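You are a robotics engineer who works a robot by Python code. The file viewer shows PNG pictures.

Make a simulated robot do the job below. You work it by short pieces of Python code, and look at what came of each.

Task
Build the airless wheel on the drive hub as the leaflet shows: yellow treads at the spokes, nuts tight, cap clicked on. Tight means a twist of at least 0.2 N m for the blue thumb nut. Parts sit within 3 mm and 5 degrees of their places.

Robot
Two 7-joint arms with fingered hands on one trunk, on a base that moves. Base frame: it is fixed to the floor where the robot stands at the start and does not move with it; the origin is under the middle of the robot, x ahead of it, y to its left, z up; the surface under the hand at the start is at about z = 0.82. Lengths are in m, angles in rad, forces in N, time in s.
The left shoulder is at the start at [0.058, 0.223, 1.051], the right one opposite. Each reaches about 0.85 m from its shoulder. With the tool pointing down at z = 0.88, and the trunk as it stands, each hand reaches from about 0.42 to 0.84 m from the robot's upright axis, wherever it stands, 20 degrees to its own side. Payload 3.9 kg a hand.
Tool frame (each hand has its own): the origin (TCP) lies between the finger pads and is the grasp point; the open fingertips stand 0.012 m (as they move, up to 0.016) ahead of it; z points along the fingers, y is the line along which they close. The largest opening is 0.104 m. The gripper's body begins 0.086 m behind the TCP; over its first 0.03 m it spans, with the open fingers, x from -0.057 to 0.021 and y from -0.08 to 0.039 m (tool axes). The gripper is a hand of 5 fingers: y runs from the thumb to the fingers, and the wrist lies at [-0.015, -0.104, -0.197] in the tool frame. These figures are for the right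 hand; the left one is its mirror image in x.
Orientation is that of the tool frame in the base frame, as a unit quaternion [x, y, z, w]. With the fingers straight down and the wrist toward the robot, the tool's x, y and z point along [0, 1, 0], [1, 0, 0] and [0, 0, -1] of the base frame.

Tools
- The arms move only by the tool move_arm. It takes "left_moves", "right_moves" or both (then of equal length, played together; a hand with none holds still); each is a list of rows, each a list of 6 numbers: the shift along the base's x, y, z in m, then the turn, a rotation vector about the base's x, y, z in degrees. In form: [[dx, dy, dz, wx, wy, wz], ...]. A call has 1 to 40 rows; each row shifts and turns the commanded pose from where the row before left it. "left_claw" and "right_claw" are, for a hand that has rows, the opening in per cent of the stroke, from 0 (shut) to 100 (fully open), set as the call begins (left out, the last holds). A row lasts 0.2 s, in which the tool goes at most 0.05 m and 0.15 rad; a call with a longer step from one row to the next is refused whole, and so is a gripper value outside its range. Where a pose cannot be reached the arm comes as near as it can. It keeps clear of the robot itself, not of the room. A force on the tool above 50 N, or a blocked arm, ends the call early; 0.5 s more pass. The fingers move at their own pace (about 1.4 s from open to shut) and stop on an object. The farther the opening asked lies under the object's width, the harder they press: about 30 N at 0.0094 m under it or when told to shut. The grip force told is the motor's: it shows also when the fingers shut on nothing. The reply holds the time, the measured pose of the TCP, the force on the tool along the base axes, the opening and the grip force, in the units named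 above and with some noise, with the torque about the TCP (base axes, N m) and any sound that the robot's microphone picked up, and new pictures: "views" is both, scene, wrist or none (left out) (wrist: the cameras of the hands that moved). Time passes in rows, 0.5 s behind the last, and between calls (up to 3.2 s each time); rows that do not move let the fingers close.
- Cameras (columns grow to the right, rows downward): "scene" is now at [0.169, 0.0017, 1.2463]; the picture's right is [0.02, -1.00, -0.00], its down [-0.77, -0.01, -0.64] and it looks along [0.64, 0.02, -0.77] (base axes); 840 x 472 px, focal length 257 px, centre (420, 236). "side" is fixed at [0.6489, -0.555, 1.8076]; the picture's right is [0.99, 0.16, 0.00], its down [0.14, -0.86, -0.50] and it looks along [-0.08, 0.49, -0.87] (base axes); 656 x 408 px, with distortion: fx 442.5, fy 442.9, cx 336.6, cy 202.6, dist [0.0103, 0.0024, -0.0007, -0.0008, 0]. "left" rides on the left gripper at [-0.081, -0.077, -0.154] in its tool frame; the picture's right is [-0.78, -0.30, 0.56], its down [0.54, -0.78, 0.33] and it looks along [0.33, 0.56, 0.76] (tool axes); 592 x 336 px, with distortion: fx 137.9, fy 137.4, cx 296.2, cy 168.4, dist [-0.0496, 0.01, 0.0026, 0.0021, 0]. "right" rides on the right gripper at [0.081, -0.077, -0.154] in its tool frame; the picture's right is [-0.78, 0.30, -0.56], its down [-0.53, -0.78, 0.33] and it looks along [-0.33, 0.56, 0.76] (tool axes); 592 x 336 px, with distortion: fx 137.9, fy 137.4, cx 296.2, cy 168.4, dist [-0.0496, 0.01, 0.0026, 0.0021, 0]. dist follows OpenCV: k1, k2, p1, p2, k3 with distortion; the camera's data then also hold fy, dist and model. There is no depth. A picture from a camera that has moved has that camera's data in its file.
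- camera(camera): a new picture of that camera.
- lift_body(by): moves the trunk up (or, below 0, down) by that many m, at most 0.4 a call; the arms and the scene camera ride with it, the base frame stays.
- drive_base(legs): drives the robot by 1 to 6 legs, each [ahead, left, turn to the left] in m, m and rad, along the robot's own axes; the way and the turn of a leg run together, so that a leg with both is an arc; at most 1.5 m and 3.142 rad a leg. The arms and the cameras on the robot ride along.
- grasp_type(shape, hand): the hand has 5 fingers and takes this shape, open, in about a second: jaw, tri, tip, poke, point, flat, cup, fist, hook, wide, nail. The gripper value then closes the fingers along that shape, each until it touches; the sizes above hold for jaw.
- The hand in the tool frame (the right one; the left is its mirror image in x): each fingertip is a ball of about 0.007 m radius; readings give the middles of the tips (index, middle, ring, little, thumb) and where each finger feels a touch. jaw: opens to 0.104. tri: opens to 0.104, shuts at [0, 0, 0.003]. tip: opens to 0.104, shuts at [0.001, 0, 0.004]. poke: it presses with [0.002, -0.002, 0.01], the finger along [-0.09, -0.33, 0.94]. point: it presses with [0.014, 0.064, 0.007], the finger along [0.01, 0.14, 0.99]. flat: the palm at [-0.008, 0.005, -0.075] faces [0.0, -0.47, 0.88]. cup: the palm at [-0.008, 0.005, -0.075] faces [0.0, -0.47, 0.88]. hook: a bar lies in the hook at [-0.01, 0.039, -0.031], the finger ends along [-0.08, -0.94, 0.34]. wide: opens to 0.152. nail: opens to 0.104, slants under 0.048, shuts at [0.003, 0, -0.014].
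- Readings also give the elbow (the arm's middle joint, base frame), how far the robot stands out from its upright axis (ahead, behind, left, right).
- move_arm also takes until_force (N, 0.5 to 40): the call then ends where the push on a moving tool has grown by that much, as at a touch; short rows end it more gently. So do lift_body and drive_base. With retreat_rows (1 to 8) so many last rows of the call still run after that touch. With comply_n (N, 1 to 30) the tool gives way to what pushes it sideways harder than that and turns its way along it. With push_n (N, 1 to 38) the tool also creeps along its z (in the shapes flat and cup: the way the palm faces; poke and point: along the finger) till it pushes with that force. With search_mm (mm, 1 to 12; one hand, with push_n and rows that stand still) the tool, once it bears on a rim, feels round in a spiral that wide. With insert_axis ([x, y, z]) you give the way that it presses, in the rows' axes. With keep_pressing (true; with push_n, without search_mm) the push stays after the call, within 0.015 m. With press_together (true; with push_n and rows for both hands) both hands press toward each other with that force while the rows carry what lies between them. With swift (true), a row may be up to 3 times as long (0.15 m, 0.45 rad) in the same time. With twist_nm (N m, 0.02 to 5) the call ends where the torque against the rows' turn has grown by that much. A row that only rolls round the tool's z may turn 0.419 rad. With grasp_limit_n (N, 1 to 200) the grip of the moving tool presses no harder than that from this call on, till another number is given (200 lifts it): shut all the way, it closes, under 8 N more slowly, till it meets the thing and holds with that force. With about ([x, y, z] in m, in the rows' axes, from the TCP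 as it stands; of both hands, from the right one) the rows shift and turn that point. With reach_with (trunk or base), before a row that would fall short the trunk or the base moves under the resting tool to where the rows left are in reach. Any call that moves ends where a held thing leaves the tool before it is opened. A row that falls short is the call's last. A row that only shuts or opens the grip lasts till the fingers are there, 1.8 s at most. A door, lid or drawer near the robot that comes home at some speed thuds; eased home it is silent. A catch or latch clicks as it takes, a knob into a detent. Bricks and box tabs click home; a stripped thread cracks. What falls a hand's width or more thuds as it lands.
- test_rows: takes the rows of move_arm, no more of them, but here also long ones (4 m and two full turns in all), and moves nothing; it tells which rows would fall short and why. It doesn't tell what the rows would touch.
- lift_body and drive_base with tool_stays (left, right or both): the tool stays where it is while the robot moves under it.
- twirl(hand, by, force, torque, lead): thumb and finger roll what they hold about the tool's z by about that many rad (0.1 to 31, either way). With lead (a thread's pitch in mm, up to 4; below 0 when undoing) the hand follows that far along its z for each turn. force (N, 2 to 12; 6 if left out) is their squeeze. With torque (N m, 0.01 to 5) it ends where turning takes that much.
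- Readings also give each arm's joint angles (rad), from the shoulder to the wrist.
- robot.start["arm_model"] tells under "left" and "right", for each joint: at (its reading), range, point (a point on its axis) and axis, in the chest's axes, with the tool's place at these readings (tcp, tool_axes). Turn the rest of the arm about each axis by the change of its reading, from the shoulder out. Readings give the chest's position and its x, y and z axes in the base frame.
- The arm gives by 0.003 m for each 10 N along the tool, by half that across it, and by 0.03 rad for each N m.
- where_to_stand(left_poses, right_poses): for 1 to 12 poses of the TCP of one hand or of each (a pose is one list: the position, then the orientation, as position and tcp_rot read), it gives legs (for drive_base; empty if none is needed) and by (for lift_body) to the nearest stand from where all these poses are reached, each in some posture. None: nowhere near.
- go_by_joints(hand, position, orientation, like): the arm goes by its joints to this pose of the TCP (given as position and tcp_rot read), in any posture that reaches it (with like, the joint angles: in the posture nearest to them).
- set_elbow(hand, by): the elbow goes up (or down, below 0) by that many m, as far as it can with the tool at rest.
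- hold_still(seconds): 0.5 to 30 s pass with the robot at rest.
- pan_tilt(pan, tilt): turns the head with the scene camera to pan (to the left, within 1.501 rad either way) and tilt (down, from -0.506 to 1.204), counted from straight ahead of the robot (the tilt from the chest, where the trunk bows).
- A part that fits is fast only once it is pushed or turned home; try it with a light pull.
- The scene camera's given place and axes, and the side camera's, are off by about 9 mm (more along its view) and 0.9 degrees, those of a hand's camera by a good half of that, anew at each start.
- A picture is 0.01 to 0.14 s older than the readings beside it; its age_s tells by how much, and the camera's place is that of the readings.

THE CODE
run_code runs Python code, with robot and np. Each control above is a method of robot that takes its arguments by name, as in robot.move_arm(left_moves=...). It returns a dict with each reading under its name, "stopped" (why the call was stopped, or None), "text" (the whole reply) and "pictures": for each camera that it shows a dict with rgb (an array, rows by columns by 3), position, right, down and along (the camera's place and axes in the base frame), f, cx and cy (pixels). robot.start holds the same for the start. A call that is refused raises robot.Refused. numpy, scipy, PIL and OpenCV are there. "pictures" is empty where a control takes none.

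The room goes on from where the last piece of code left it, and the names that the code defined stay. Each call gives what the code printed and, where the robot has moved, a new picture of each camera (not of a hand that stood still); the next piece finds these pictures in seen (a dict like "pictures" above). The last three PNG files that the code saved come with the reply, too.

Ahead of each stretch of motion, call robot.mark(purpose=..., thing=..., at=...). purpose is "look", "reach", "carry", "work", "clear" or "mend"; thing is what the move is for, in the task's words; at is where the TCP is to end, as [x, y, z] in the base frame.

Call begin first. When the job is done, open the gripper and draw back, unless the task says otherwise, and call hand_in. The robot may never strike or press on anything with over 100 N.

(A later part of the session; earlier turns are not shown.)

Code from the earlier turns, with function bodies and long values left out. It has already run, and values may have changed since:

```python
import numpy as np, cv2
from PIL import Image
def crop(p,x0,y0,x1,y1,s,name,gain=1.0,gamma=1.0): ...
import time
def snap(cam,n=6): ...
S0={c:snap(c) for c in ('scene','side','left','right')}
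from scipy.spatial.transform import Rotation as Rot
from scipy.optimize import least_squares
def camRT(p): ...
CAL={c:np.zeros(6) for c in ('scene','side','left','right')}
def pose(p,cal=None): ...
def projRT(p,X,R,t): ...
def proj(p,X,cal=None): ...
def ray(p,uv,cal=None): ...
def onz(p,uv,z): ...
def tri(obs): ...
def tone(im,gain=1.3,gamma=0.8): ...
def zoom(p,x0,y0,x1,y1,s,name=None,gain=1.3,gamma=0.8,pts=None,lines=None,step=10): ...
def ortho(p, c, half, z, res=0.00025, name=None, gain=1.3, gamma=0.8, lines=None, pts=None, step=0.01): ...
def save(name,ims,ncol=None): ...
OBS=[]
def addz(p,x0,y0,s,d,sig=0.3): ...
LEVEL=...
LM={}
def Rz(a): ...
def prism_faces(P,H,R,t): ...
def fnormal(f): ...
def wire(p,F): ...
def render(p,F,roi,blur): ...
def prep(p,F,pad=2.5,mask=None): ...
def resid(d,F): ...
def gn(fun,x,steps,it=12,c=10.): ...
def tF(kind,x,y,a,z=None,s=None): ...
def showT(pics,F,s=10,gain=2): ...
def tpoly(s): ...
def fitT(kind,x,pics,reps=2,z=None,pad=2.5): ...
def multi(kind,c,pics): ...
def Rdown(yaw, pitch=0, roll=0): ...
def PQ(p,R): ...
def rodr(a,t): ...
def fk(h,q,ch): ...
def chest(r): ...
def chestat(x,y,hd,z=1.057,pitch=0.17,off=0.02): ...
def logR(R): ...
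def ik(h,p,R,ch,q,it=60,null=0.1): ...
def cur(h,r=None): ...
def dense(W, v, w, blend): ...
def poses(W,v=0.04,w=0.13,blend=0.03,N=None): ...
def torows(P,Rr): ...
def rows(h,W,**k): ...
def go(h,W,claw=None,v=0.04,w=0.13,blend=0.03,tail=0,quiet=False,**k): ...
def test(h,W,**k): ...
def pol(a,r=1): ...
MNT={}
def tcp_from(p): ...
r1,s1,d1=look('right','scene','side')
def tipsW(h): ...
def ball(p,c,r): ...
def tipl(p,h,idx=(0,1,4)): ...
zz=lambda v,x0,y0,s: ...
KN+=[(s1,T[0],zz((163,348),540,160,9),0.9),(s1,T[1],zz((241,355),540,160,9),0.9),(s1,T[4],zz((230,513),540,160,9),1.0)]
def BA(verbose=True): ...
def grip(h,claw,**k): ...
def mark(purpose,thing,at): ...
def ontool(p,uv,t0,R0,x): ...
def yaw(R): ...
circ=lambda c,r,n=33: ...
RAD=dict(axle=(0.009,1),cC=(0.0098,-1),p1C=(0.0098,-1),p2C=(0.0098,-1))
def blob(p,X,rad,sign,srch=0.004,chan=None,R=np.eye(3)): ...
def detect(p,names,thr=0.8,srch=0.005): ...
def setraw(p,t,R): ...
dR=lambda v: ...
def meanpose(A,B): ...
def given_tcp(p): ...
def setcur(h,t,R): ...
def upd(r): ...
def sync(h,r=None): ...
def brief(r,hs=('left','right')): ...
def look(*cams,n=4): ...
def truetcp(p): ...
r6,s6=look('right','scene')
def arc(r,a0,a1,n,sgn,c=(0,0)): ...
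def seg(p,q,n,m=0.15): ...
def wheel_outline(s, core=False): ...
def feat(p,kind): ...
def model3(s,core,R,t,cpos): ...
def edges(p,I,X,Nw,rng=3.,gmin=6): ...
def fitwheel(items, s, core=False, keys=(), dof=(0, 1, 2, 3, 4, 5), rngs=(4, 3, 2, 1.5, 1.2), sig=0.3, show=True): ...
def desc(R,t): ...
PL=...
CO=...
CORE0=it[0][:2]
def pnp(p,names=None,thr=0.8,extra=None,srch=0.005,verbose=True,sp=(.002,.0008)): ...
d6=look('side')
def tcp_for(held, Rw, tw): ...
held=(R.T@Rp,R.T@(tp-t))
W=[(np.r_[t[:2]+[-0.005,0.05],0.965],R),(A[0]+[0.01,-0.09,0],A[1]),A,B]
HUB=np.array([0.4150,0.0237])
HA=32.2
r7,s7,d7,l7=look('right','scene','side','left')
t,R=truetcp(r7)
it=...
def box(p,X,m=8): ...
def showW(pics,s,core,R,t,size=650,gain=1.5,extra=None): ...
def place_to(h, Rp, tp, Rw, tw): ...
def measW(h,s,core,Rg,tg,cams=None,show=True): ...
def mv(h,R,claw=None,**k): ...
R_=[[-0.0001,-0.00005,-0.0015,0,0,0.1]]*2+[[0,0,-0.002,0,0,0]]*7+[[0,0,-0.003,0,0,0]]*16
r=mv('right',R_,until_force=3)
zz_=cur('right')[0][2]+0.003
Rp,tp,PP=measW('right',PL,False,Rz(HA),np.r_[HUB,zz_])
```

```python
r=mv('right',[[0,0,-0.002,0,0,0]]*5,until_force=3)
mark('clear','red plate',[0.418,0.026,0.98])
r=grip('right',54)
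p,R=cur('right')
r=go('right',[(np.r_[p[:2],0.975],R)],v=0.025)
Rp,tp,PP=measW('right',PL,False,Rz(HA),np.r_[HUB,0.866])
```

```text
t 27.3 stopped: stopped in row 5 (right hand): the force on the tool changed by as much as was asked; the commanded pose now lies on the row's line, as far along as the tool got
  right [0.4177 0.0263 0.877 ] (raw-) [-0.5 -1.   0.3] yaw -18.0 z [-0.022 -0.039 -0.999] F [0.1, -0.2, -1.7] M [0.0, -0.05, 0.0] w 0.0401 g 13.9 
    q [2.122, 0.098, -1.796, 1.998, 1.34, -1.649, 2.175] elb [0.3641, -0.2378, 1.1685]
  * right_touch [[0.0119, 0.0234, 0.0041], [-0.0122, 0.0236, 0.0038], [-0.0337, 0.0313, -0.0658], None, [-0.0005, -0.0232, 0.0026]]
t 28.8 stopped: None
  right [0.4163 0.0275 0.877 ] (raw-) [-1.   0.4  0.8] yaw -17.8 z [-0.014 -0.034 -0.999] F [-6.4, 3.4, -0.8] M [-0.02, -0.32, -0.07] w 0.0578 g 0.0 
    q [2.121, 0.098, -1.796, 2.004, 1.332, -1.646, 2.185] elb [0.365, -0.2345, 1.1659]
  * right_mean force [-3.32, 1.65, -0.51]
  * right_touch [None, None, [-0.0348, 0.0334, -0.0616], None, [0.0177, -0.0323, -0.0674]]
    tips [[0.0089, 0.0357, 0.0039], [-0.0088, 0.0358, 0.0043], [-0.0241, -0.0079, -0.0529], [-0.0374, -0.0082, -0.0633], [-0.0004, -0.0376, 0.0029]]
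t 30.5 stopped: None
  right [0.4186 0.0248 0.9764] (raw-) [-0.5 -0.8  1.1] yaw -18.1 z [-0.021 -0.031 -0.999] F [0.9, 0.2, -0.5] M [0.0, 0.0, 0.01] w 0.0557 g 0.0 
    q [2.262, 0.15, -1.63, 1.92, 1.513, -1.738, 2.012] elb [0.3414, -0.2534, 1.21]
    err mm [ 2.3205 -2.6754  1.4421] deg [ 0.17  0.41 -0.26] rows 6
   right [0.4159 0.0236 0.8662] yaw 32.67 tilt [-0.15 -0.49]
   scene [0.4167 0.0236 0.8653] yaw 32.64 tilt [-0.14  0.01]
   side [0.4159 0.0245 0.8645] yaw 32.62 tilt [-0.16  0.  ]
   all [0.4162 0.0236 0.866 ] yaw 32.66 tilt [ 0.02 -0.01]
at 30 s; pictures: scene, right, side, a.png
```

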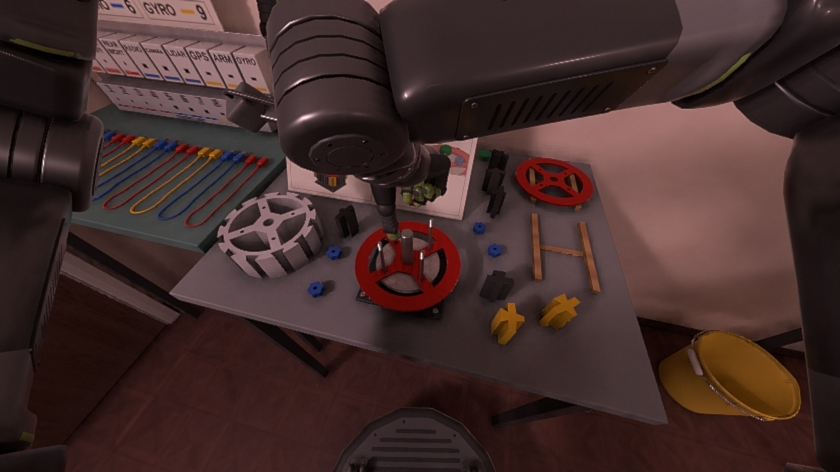

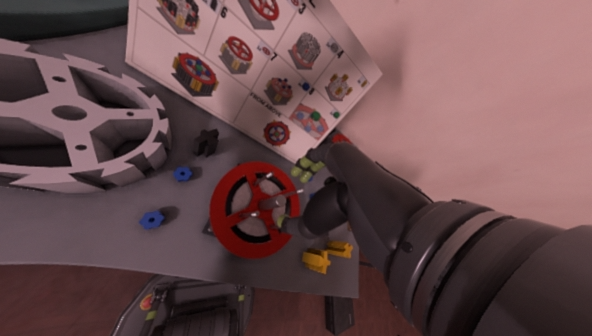

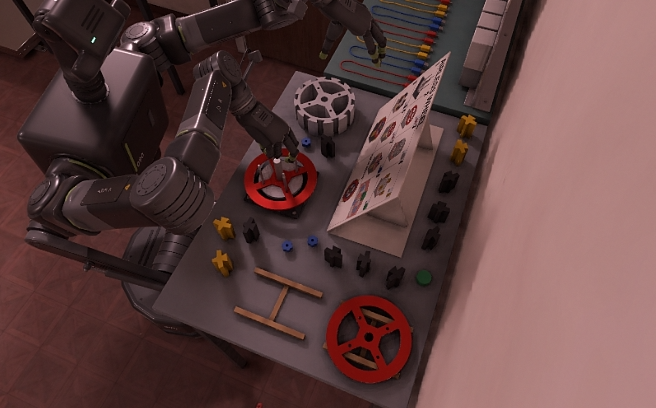

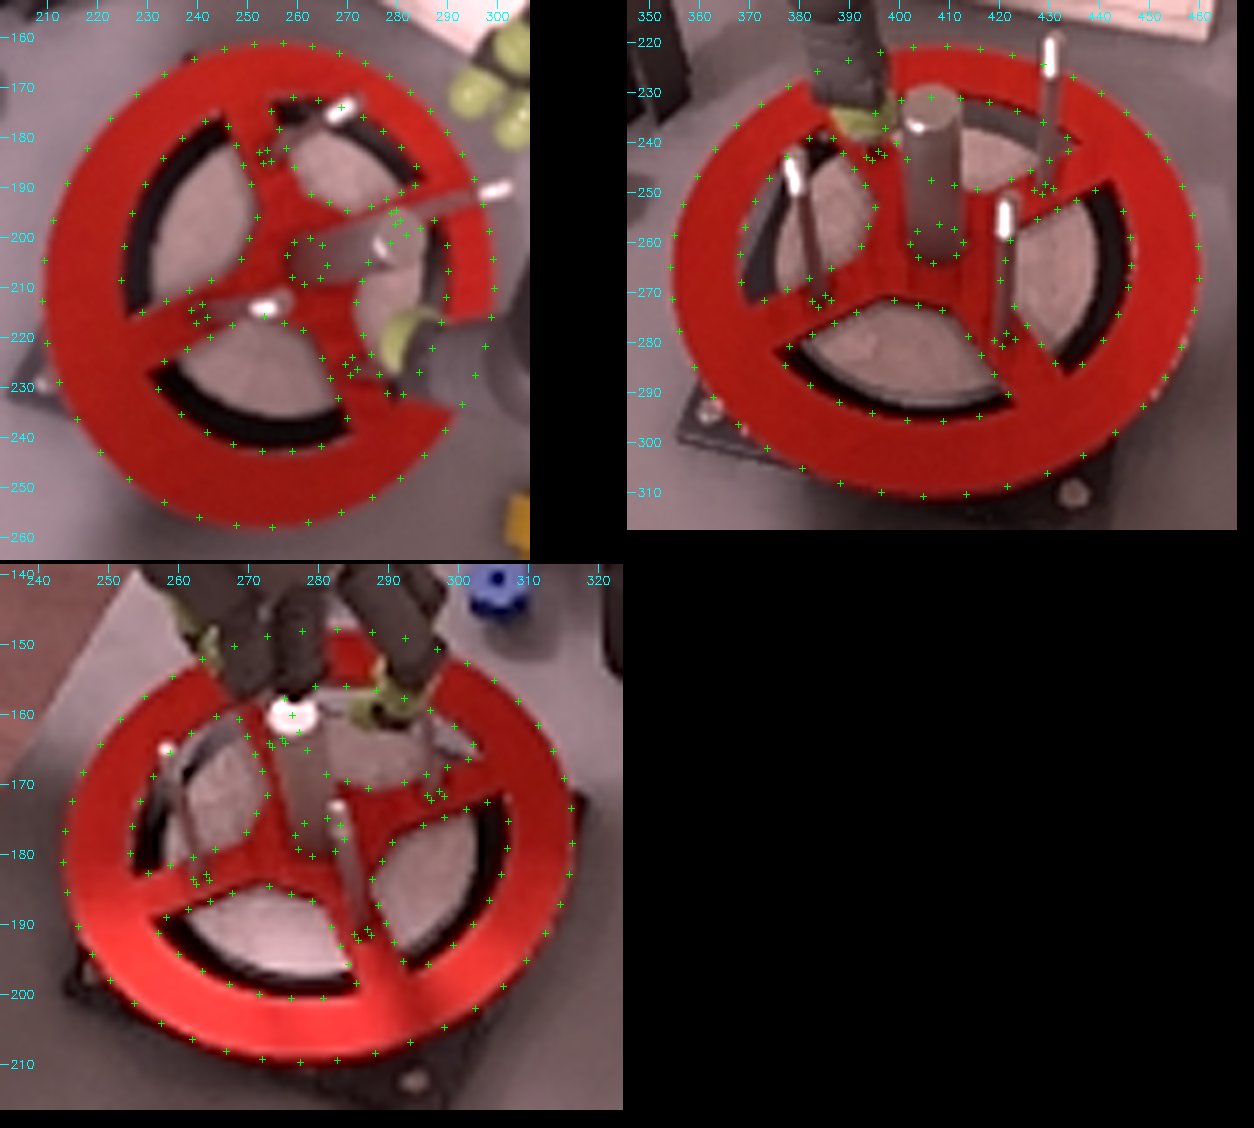

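```python
def rows2(WL,WR,**k):
    a_=poses([cur('left')]+list(WL),**k); b_=poses([cur('right')]+list(WR),**k); N=max(len(a_[0]),len(b_[0]))-1
    return torows(*poses([cur('left')]+list(WL),N=N,**k)),torows(*poses([cur('right')]+list(WR),N=N,**k))
def go2(WL,WR,lc=None,rc=None,v=0.04,w=0.13,blend=0.03,dry=False,**k):
    L_,R_=rows2(WL,WR,v=v,w=w,blend=blend)
    if dry: print(robot.test_rows(left_moves=L_,right_moves=R_)['text']); return
    kw=dict(left_moves=L_,right_moves=R_)
    if lc is not None: kw['left_claw']=lc
    if rc is not None: kw['right_claw']=rc
    r=upd(robot.move_arm(**kw,**k)); brief(r)
    for h,W in (('left',WL),('right',WR)): print('    err',h,(cur(h)[0]-W[-1][0])*1000,np.degrees(logR(cur(h)[1]@W[-1][1].T)).round(2))
    return r
cc=CORE0[1]; ac=31.8-45
gc=cc[:2]+pol(ac,0.001)
WL=[(np.r_[gc,0.96],Rdown(ac)),(np.r_[gc,0.905],Rdown(ac))]
WR=[(np.r_[0.42,-0.06,0.99],Rdown(-10)),(np.r_[0.42,-0.20,0.98],Rdown(10))]
mark('reach','core',np.r_[gc,0.874])
upd(robot.grasp_type(shape='tri',hand='left')); sync('left'); sync('right')
go2(WL,WR,dry=True)
r=go2(WL,WR,lc=60)
l8=look('left'); pnp(l8); t,R=truetcp(l8); print(t,r['left_fingertips'])
_,it=fitwheel([[*CORE0,(l8,)]],CO,True); print(desc(*it[0][:2]))
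zoom(l8,200,100,420,310,5,'a.png',lines=tipl(l8,'left'),gain=1.5,pts=proj(l8,model3(CO,True,*CORE0,t)[0][::2]))
```

```text
every row is in reach
left fingertips at the last pose, as now bent (base frame): [[0.538, 0.265, 0.903], [0.543, 0.283, 0.902], [0.483, 0.314, 0.958], [0.483, 0.325, 0.962], [0.426, 0.301, 0.904]]
right fingertips at the last pose, as now bent (base frame): [[0.451, -0.185, 0.976], [0.455, -0.203, 0.976], [0.416, -0.226, 1.035], [0.417, -0.238, 1.042], [0.383, -0.205, 0.977]]
t 34.6 stopped: None
  left [0.4857 0.2832 0.9083] (raw-) [ 0.   0.8 -0.3] yaw -13.2 z [ 0.005  0.001 -1.   ] F [0.4, 0.5, -1.0] M [0.01, -0.01, 0.01] w 0.062 g 0.0 
    q [1.391, 1.234, -0.963, 2.117, 1.241, -1.33, 0.611] elb [0.179, 0.5312, 1.0145]
  right [ 0.4192 -0.1978  0.9781] (raw-) [ 0.2 -0.9  0.7] yaw 9.6 z [-0.     0.001 -1.   ] F [-0.4, -0.3, -0.2] M [0.01, -0.03, 0.01] w 0.0557 g 0.0 
    q [2.217, 1.112, -1.581, 2.323, 1.443, -1.408, 1.079] elb [0.2042, -0.5074, 1.1189]
    err left [ 0.4841 -4.3134  3.3018] [ 0.06 -0.28  0.02]
    err right [-0.774   2.1813 -1.8644] [ 0.08  0.02 -0.36]
pnp left {'sNL': 0.12, 'nA': 0.39, 'nB': 0.05} [-1.7 -0.9  0.1  0.2  2.   0.9]
[0.4847 0.285  0.9069] [[-0.0085, 0.0389, 0.0037], [0.0091, 0.0385, 0.0043], [0.025, -0.0073, -0.0548], [0.0372, -0.0093, -0.0627], [-0.0007, -0.0399, 0.0028]]
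edges 34 med px 0.38 {}
[0.4874 0.2889 0.8857] yaw 35.07 tilt [ 6.15 -9.19]
at 35 s; pictures: scene, right, left, side, a.png
```

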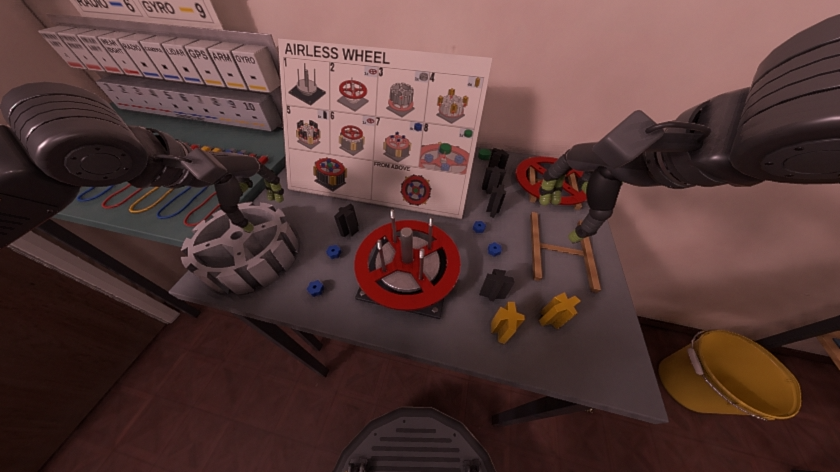

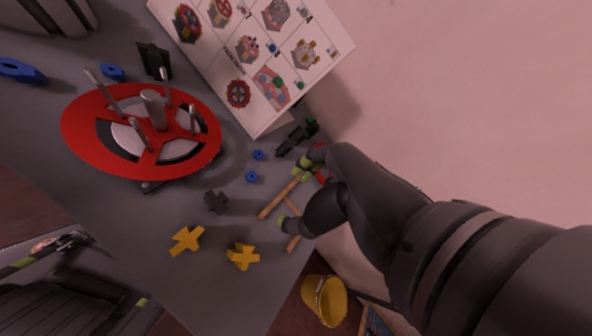

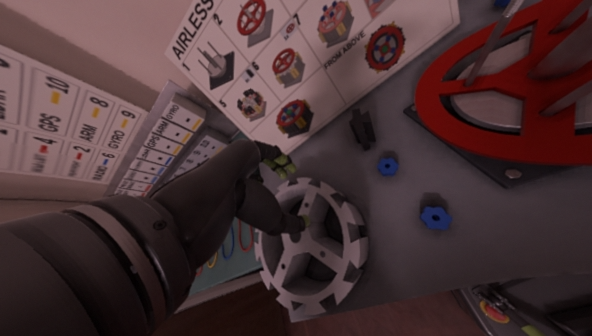

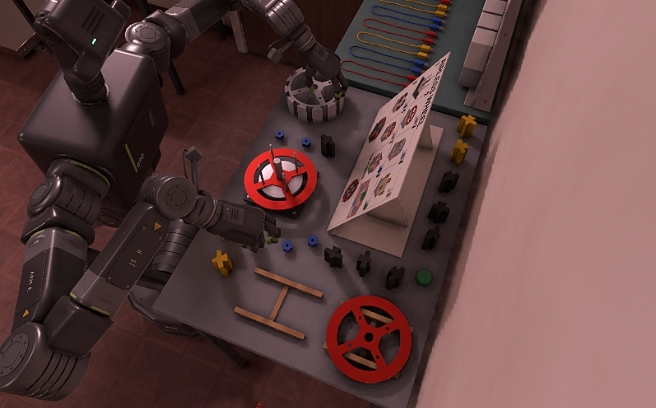

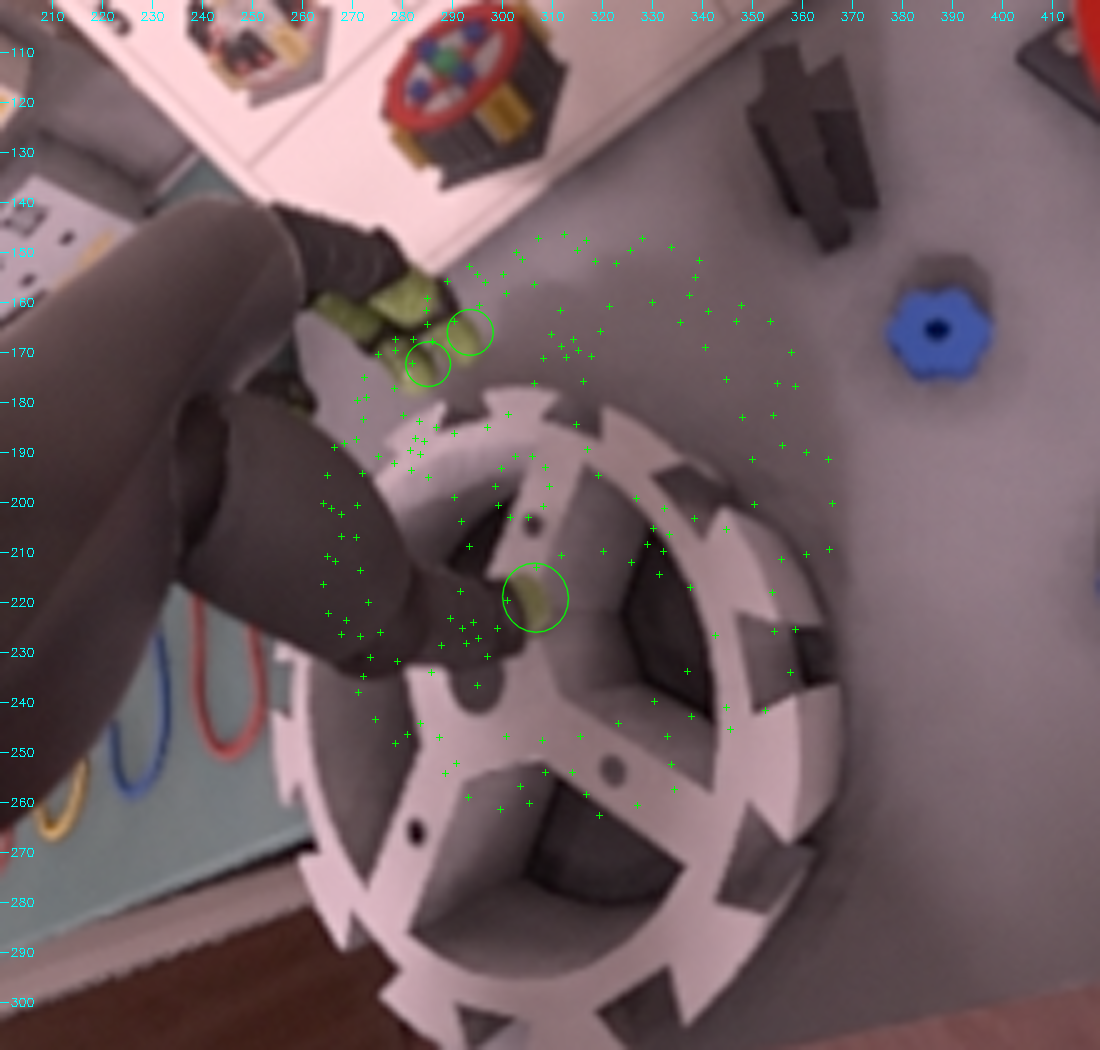

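```python
print(r['text'])
STATIC=['sFL','sFR','sNL','sNR','axle','nA','nB','nC','nD','p2C','p2FL','p2FR','p2NL','p2NR']
s8,d8=look('scene','side'); pnp(s8); pnp(d8)
save('a.png',[ortho(p,[0.44,0.32],0.12,0.881,0.00036,gain=1.8) for p in (s8,d8,l8)],2)
df=np.abs(d8['rgb']-S0['side']['rgb']).mean(2); Image.fromarray(cv2.resize(np.clip(df*4,0,255).astype(np.uint8),None,fx=2,fy=2)).save('b.png')
```

```text
t: 34.6
left_position: [0.4857, 0.284, 0.908]
left_tcp_rot: [0.784, 0.621, 0.002, 0.001]
left_contact_force: [0.4, 0.5, -1.0]
left_moment: [0.01, -0.01, 0.01]
left_gripper_width: 0.062
left_grip_force: 0.0
left_shape: tri
left_fingertips: [[-0.0085, 0.0389, 0.0037], [0.0091, 0.0385, 0.0043], [0.025, -0.0073, -0.0548], [0.0372, -0.0093, -0.0627], [-0.0007, -0.0399, 0.0028]]
left_joint angles: [1.391, 1.234, -0.963, 2.117, 1.241, -1.33, 0.611]
left_elbow: [0.179, 0.5312, 1.0145]
right_position: [0.4194, -0.1987, 0.9788]
right_tcp_rot: [0.646, 0.764, 0.001, -0.001]
right_contact_force: [-0.4, -0.3, -0.2]
right_moment: [0.01, -0.03, 0.01]
right_gripper_width: 0.0557
right_grip_force: 0.0
right_shape: tri
right_fingertips: [[0.0089, 0.0357, 0.0039], [-0.0088, 0.0358, 0.0043], [-0.025, -0.0065, -0.0558], [-0.037, -0.0084, -0.0619], [0.0013, -0.0357, 0.0036]]
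right_joint angles: [2.217, 1.112, -1.581, 2.323, 1.443, -1.408, 1.079]
right_elbow: [0.2042, -0.5074, 1.1189]
left joints allow a turn about the tool's z of: [3.316, -2.443]
right joints allow a turn about the tool's z of: [2.443, -3.84]
trunk travel left (down, up): [-0.173, 0.218]
robot x, y, heading: [-0.0009, 0.0026, 0.001]
stands out: [0.556, 0.425, 0.602, 0.569]
chest position: [0.0207, 0.0012, 1.054]
chest axes: [[0.9852, -0.0001, -0.1713], [0.0, 1.0, -0.0003], [0.1713, 0.0003, 0.9852]]
head pan, tilt: [0.021, 0.712]
pnp scene {'nA': 0.07, 'nB': 0.05, 'nC': 0.03, 'nD': 0.08, 'p2FL': 0.19, 'p2NL': 0.78, 'p2NR': 0.07} [-0.3 -0.1  0.6  0.  -0.  -0.1]
pnp side {'sFR': 0.14, 'nA': 0.06, 'nB': 0.13, 'nC': 0.18, 'nD': 0.04, 'p2C': 0.1, 'p2FL': 0.2, 'p2FR': 0.08, 'p2NL': 0.07, 'p2NR': 0.24} [ 0.   0.1  0.1 -0.   0.   0.1]
at 35 s; pictures: a.png, b.png
```

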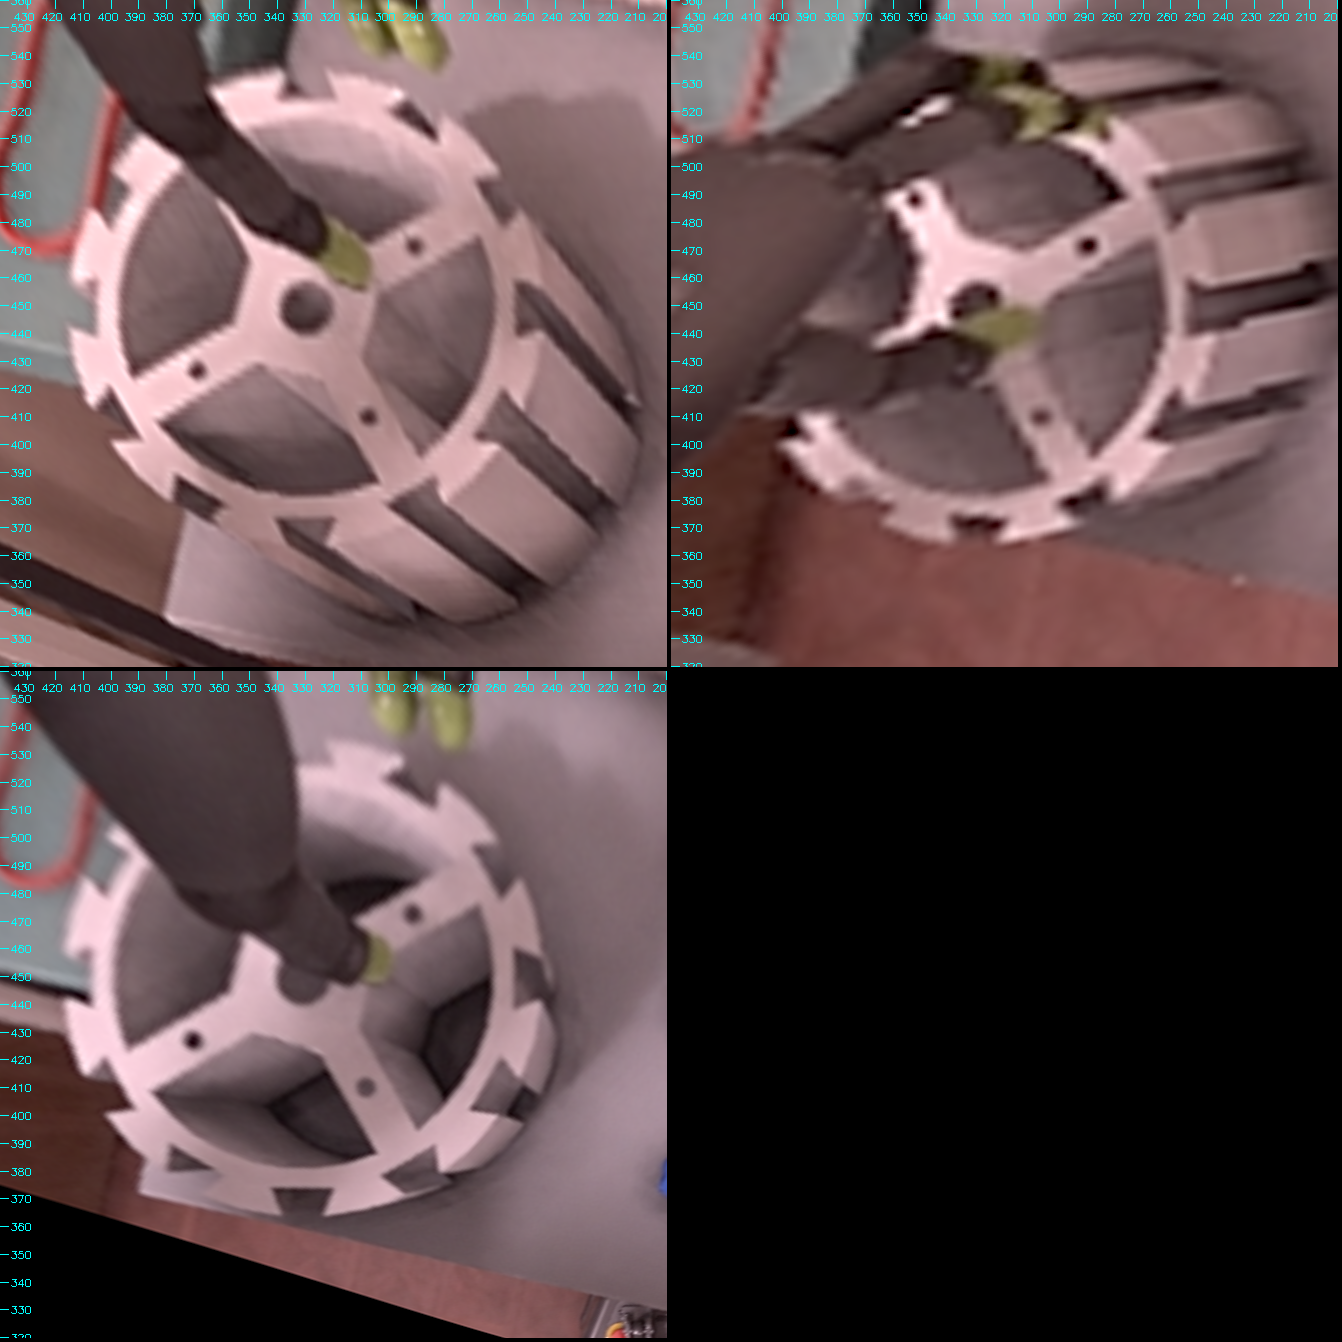

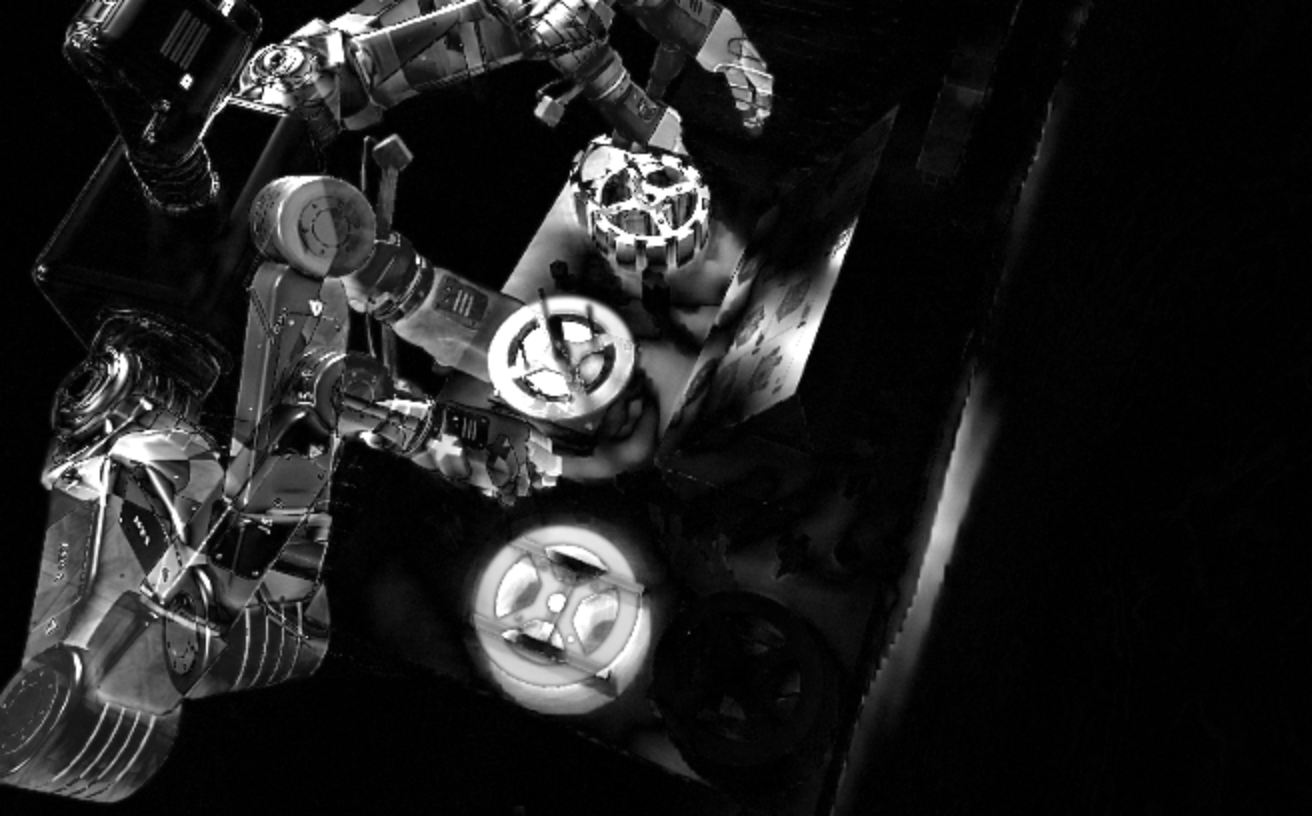

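```python
_,it=fitwheel([[Rz(30.5),[0.4495,0.3295,0.881],(s8,d8)]],CO,True,dof=(0,1,5)); CORE1=it[0][:2]; print(desc(*CORE1))
save('a.png',[zoom(l8,268,148,312,186,14,gain=3,step=5),zoom(l8,285,200,325,238,14,gain=3,step=5),zoom(s8,225,170,295,240,9,gain=3,step=5,lines=tipl(s8,'left'))],2)
```

```text
edges 567 med px 0.11 {}
[0.449  0.3296 0.881 ] yaw 29.83 tilt [0. 0.]
at 35 s; pictures: a.png
```

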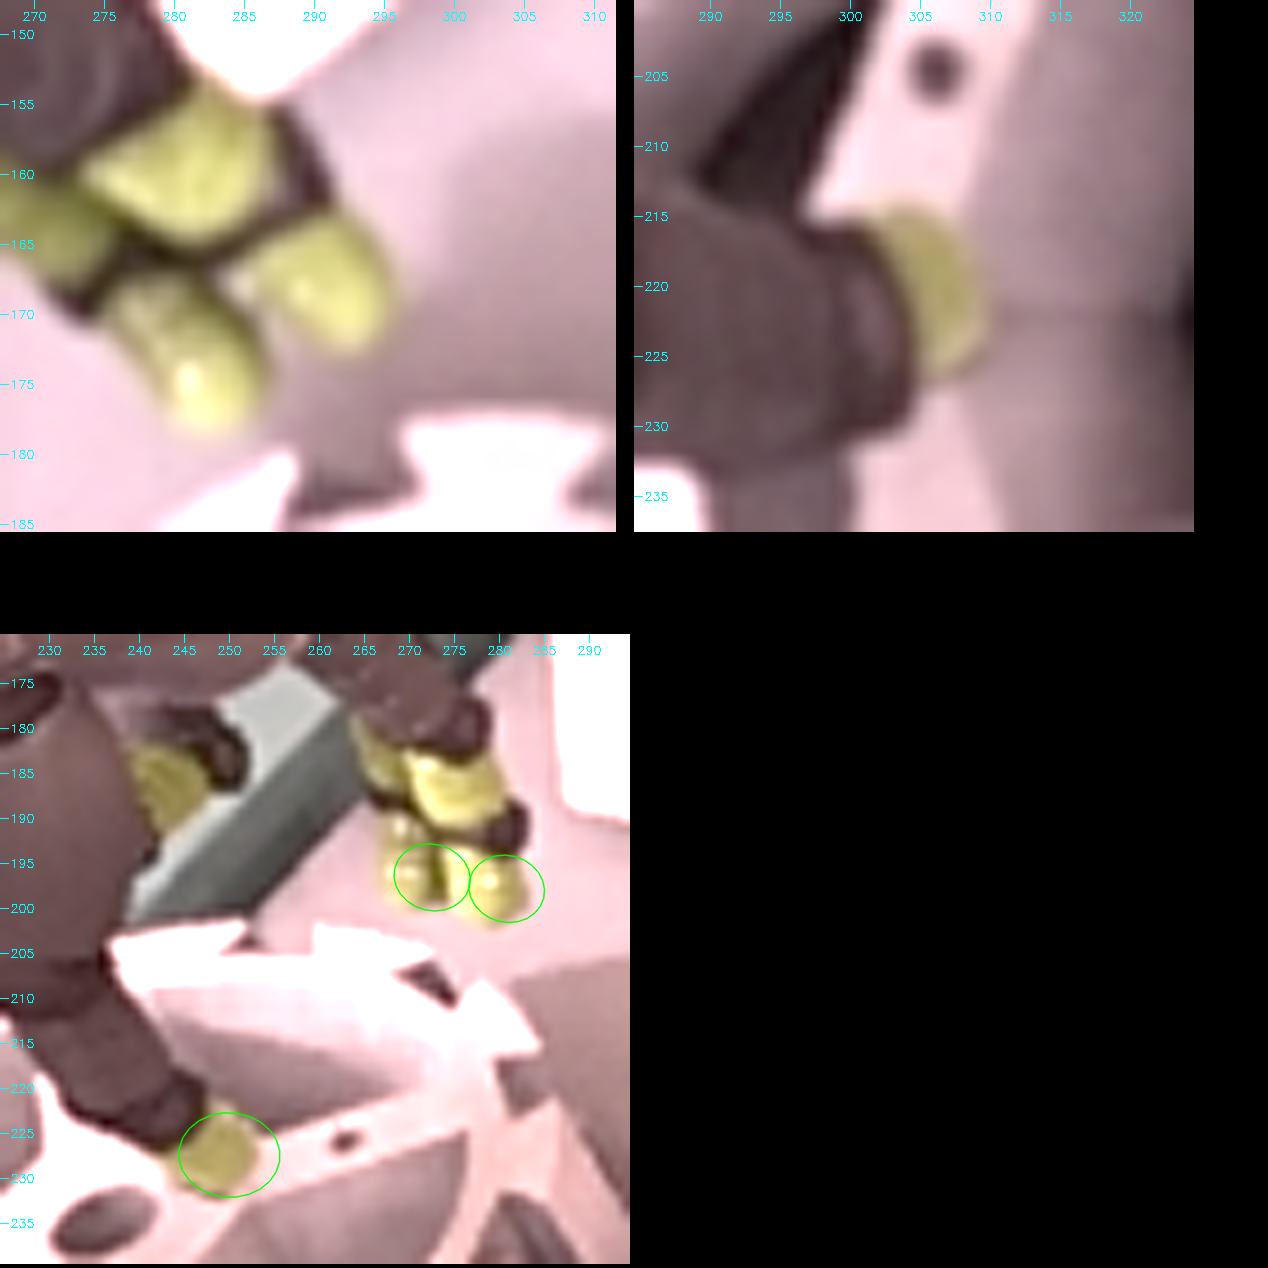

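```python
def BA(verbose=True):
    cams=list(CAL); names=sorted({o[1] for o in OBS}); pics=[]
    for p in [o[0] for o in OBS]+[o[0] for o in TP]+[o[1] for o in TP]:
        if not any(p is q for q in pics): pics.append(p)
    pi={id(p):j for j,p in enumerate(pics)}; npc=len(pics); o0=24+6*npc
    x0=np.r_[np.concatenate([CAL[c] for c in cams]),np.zeros(6*npc),np.ravel([LM[n] for n in names])]
    ix={n:i for i,n in enumerate(names)}; G=[]
    for p in pics:
        ob=[o for o in OBS if o[0] is p]; kn=[o for o in TP if o[0] is p]
        G.append((camRT(p),np.array([ix[o[1]] for o in ob],int),kn,np.array([o[2] for o in ob]+[o[3] for o in kn]).reshape(-1,2),np.array([o[3] for o in ob]+[o[4] for o in kn])[:,None],[o[1] for o in ob]+['tip']*len(kn)))
    def f(x,det=False):
        cal={c:x[6*i:6*i+6] for i,c in enumerate(cams)}; X=x[o0:].reshape(-1,3); r=[]; SL=x[24:o0].reshape(-1,6); RS=Rot.from_rotvec(SL[:,:3]).as_matrix(); RC={c:Rot.from_rotvec(cal[c][:3]).as_matrix() for c in cams}
        NP=[(g[0][0]@RS[j],g[0][1]+g[0][0]@SL[j,3:]) for j,g in enumerate(G)]
        for j,(p,g) in enumerate(zip(pics,G)):
            K=[]
            for o in g[2]:
                Rn,tn=NP[pi[id(o[1])]]; M,of=MNT[o[1]['cam']]; K.append(tn+Rn@M.T@(o[2]-of))
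            R,t=NP[j]; c=p['cam']
            r.append(((projRT(p,np.r_[X[g[1]],np.reshape(K,(-1,3))],R@RC[c],t+R@cal[c][3:])-g[3])/g[4]).ravel())
        if det: return r
        for j,p in enumerate(pics): r.append(SL[j]/(np.array([.002]*3+[.0012]*3)*dict(side=.02,scene=.5).get(p['cam'],1)))
        for c in cams:
            k=1 if c in('scene','side') else .55
            r.append(cal[c]/(k*np.array([.009,.009,.009,.005,.005,.007])))
        for L in LEVEL:
            z=np.array([X[ix[n],2] for n in L if n in ix]); r.append((z-z.mean())/0.0002)
        # keep the working frame where it is
        for n in ('axle','p2C','nA'): r.append((X[ix[n]]-ANCH[n])/0.0003)
        return np.concatenate(r)
    s=least_squares(f,x0,loss='soft_l1',x_scale=0.005)
    for i,c in enumerate(cams): CAL[c]=s.x[6*i:6*i+6].copy()
    for n in names: LM[n]=s.x[o0:].reshape(-1,3)[ix[n]].copy()
    for j,p in enumerate(pics): p['Rfix'],p['tfix']=pose(p,CAL[p['cam']]+s.x[24+6*j:30+6*j])
    r=f(s.x,True)
    if verbose:
        for j,(p,g,e) in enumerate(zip(pics,G,r)):
            e=e.reshape(-1,2); print(p['cam'],len(e),'rms px %.2f'%np.sqrt(np.mean((e*g[4])**2)),'slack',(s.x[24+6*j:30+6*j]*1000).round(1),[(n,(a*sg).round(1).tolist()) for n,a,sg in zip(g[5],e,g[4]) if np.linalg.norm(a)>2.2])
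        for c in cams: print(c,CAL[c])
ANCH={n:LM[n].copy() for n in ('axle','p2C','nA')}
TP=[(k[0],r1,r1['tips'][j],k[2],0.4 if k[0] is r1 else 0.4) for k,j in zip(KN,(0,1,4,0,1,4))]
for j,a_,b_ in ((0,(291.3,168.2),(279,198.2)),(1,(282.3,174.3),(270.7,196.6)),(4,(303.3,220.5),(247.7,227.5))):
    TP+=[(l8,l8,l8['tips'][j],np.array(a_),0.45),(s8,l8,l8['tips'][j],np.array(b_),0.45)]
for k,ang in (('C',None),('F',29.8),('L',119.8),('N',209.8),('R',299.8)):
    LM['e'+k]=np.r_[CORE1[1][:2]+(0 if ang is None else pol(ang,0.0452)),0.881]; RAD['e'+k]=RAD['c'+k]
LEVEL[2]+=['eC','eF','eL','eN','eR']
for p in (s8,d8,l8):
    d=detect(p,['eC','eF','eL','eN','eR'],0.85,0.003); d.update(p['det']); print(list(d))
    for k,v in d.items(): OBS.append((p,k,v,0.3))
for p in (r7,s7,d7,l7,r6,s6,d6):
    for k,v in p['det'].items(): OBS.append((p,k,v,0.3))
t0=time.time(); BA(); print(time.time()-t0)
print([(n,LM[n]) for n in ('axle','eC','tbNL','sbFL','tipFL')]); print(truetcp(l8)[0],l8['tcp'][0])
_,it=fitwheel([[*CORE1,(l8,)]],CO,True); print(desc(*it[0][:2]))
_,it=fitwheel([[*CORE1,(s8,d8,l8)]],CO,True); print(desc(*it[0][:2])); CORE1=it[0][:2]
```

```text
['eL', 'eN', 'eR', 'nA', 'nB', 'nC', 'nD', 'p2FL', 'p2NL', 'p2NR']
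['eN', 'eR', 'sFR', 'nA', 'nB', 'nC', 'nD', 'p2C', 'p2FL', 'p2FR', 'p2NL', 'p2NR']
['eL', 'eN', 'eR', 'sNL', 'nA', 'nB']
scene 37 rms px 0.17 slack [ 0.1 -0.1 -0.1 -0.1  0.1  0.1] []
side 31 rms px 0.20 slack [-0. -0. -0. -0.  0. -0.] []
left 23 rms px 0.27 slack [-0.6 -0.7 -0.2 -2.4  0.2 -0.4] []
right 19 rms px 0.26 slack [ 0.8  1.   0.2  0.5 -0.8  0.7] []
right 15 rms px 0.17 slack [ 0.  -0.1 -0.3 -0.2  0.  -0.2] []
right 11 rms px 0.27 slack [ 0.3 -0.2 -0.6  0.2  0.3  0.5] []
right 11 rms px 0.09 slack [-0.3  0.5  0.4  0.3  0.   0.4] []
right 9 rms px 0.11 slack [ 0.   0.2  0.2  0.1 -0.  -0.3] []
scene 14 rms px 0.06 slack [ 0.1  0.1 -0.1 -0.  -0.1 -0. ] []
scene 13 rms px 0.17 slack [-0.1 -0.   0.3  0.   0.   0. ] [('p2NL', [0.7, 0.2])]
side 12 rms px 0.06 slack [ 0.  0.  0.  0. -0. -0.] []
left 9 rms px 0.27 slack [-0.8 -0.7 -0.1 -1.9  2.3  1.3] []
right 6 rms px 0.12 slack [ 0.1 -0.2  0.2 -0.4 -1.  -0.4] []
scene 16 rms px 0.10 slack [ 0.1 -0.1 -0.  -0.1  0.   0.1] []
side 15 rms px 0.06 slack [ 0.  0.  0.  0. -0.  0.] []
left 13 rms px 0.12 slack [-0.3 -0.8  0.1 -2.4  0.6 -0.2] []
right 5 rms px 0.13 slack [-0.1 -0.   0.  -0.   0.1 -0.3] []
scene 18 rms px 0.07 slack [-0.  -0.  -0.1  0.1 -0.1 -0.1] []
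side 19 rms px 0.07 slack [-0.  0. -0.  0.  0.  0.] []
scene 3 rms px 0.19 slack [-0.1  0.2  0.1  0.1  0.1 -0.1] []
scene [-0.0059  0.0169 -0.006  -0.0008  0.0054  0.0006]
side [-0.0028  0.0059  0.0025 -0.0016  0.0007 -0.0048]
left [-0.0024 -0.0012 -0.0059  0.0053 -0.0002 -0.0001]
right [ 0.0036  0.0062 -0.0005  0.0006 -0.0024 -0.0008]
8.142659902572632
[('axle', array([0.4151, 0.0236, 0.9404])), ('eC', array([0.449 , 0.3296, 0.881 ])), ('tbNL', array([0.366 , 0.4441, 0.8197])), ('sbFL', array([0.4532, 0.0474, 0.8622])), ('tipFL', array([0.4541, 0.0477, 0.9476]))]
[0.4859 0.2865 0.9076] [0.4857 0.2832 0.9083]
edges 276 med px 0.11 {}
[0.4491 0.329  0.8811] yaw 29.80 tilt [-0.16  0.05]
edges 842 med px 0.11 {}
[0.4491 0.329  0.881 ] yaw 29.80 tilt [-0.08  0.05]
at 35 s; pictures: none, as the robot has not moved
```

```python
def fix(h,extra=(),verbose=False,n=3):
    p=look(h,n=n); pnp(p,verbose=verbose,sp=(.002,.0015)); setcur(h,*truetcp(p)); return p
setcur('left',*truetcp(l8))
ac=29.8-45; gc=CORE1[1][:2]+pol(ac,0.001)
mark('reach','core',np.r_[gc,0.874])
r=go('left',[(np.r_[gc,0.906],Rdown(ac)),(np.r_[gc,0.897],Rdown(ac))],v=0.025,blend=0.006)
l9=fix('left',verbose=True); print(cur('left')[0])
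_,it=fitwheel([[*CORE1,(l9,)]],CO,True); print(desc(*it[0][:2])); Rk,tk=it[0][:2]
T=tipsW('left')
ortho(l9,tk,0.1,0.881,0.00025,'a.png',lines=[circ(T[i],0.007) for i in (0,1,4)],pts=[tk],gain=1.8)
```

```text
t 36.0 stopped: None
  left [0.4478 0.3286 0.8954] (raw-) [-0.6  0.7 -0.1] yaw -15.3 z [-0.005  0.001 -1.   ] F [-0.1, -0.3, -0.5] M [-0.02, 0.02, -0.02] w 0.062 g 0.0 
    q [1.309, 1.461, -0.944, 2.169, 1.367, -1.178, 0.464] elb [0.1128, 0.5467, 1.0374]
    err mm [-2.2487 -0.1295 -1.5772] deg [ 0.06  0.26 -0.07] rows 5
pnp left {'sNL': 0.17, 'nA': 0.35, 'nB': 0.1} [-0.6 -0.1 -0.4 -3.1  1.   0.6]
[0.449  0.3315 0.8964]
edges 255 med px 0.10 {}
[0.4492 0.3289 0.8815] yaw 29.79 tilt [-0.22 -0.05]
at 36 s; pictures: scene, left, side, a.png
```

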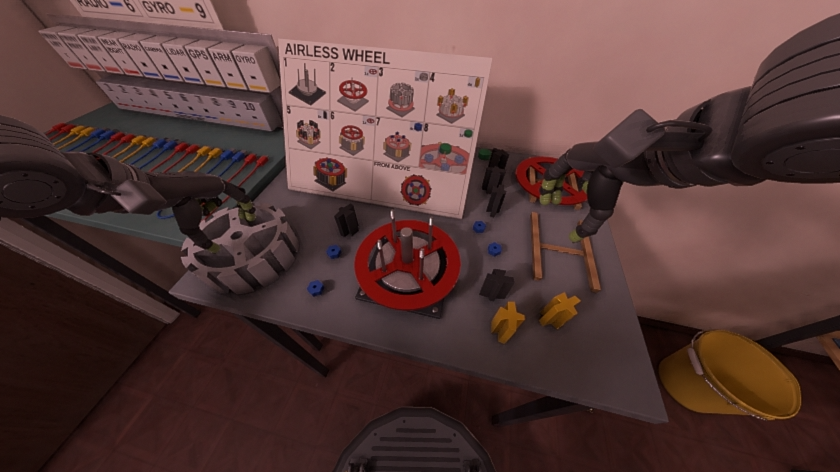

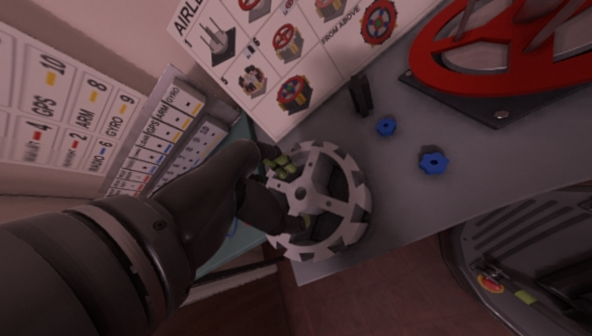

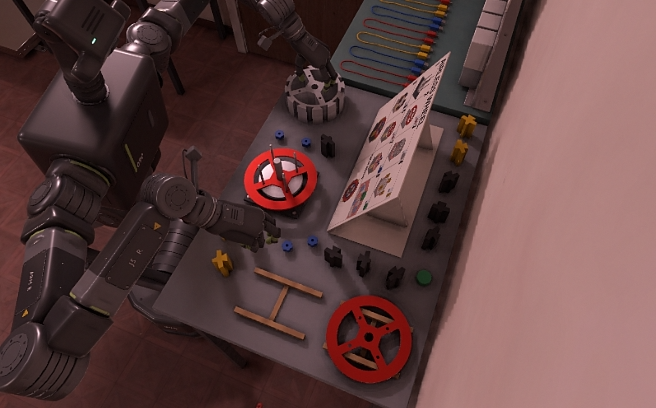

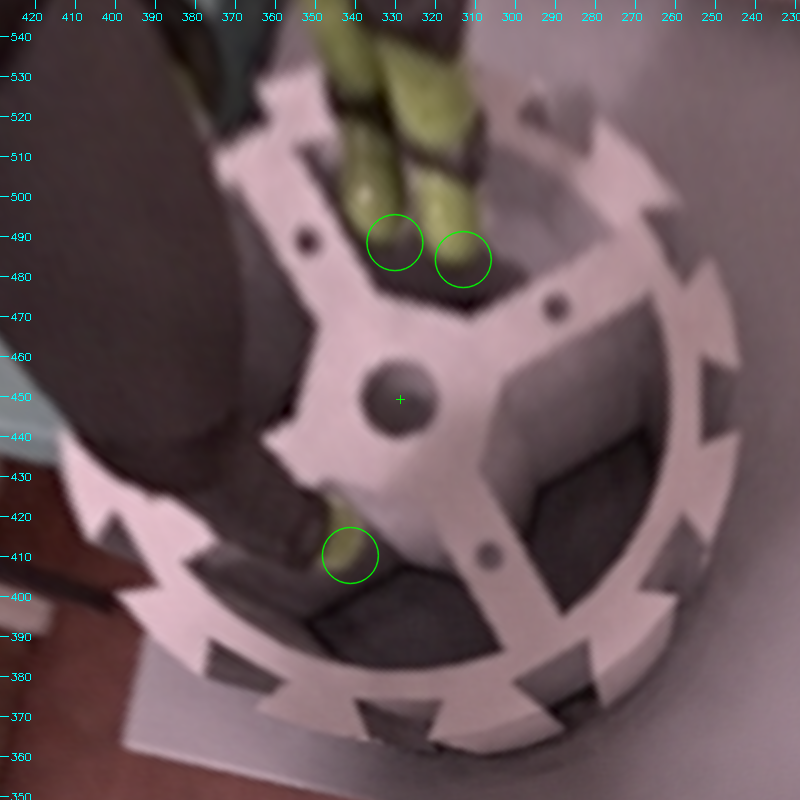

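```python
gc=tk[:2]+pol(ac,0.001)
r=go('left',[(np.r_[gc,0.886],Rdown(ac)),(np.r_[gc,0.8725],Rdown(ac))],v=0.01,blend=0.004,until_force=5)
if not r['stopped']:
    r=grip('left',0)
    if 0.035<r['left_gripper_width']<0.052:
        mark('carry','core',[0.415,0.024,0.92])
        p,R=cur('left'); r=go('left',[(p+[0,0,0.03],R)],v=0.012); print(r['left_fingertips'])
        Rk,tk,PP=measW('left',CO,True,Rk,tk+[0,0,0.029])
```

```text
t 37.6 stopped: None
  left [0.4495 0.3256 0.8724] (raw-) [-0.6  1.  -0.7] yaw -15.2 z [ 0.002  0.002 -1.   ] F [-0.7, -0.1, 0.5] M [0.02, 0.03, 0.0] w 0.062 g 0.0 
    q [1.257, 1.463, -0.976, 2.182, 1.3, -1.11, 0.492] elb [0.1082, 0.5471, 1.0318]
    err mm [-0.7004 -3.021  -0.1286] deg [ 0.12 -0.09  0.03] rows 5
t 39.5 stopped: None
  left [0.4496 0.3255 0.8721] (raw-) [-0.8  1.  -0.2] yaw -15.2 z [ 0.005 -0.001 -1.   ] F [-0.4, -0.5, 0.3] M [-0.05, -0.09, -0.07] w 0.0322 g 21.9 
    q [1.255, 1.464, -0.976, 2.183, 1.299, -1.105, 0.492] elb [0.1084, 0.5475, 1.0341]
  * left_mean force [-0.11, 0.0, 0.24]
  * left_touch [[-0.0092, 0.0213, 0.0037], [0.0092, 0.0223, 0.0093], None, None, [-0.0005, -0.026, 0.003]]
    tips [[-0.0076, 0.0229, 0.004], [0.0088, 0.0234, 0.0045], [0.0244, -0.0071, -0.0619], [0.0357, -0.0074, -0.0666], [0.0001, -0.0286, 0.0031]]
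at 40 s; pictures: scene, left, side
```

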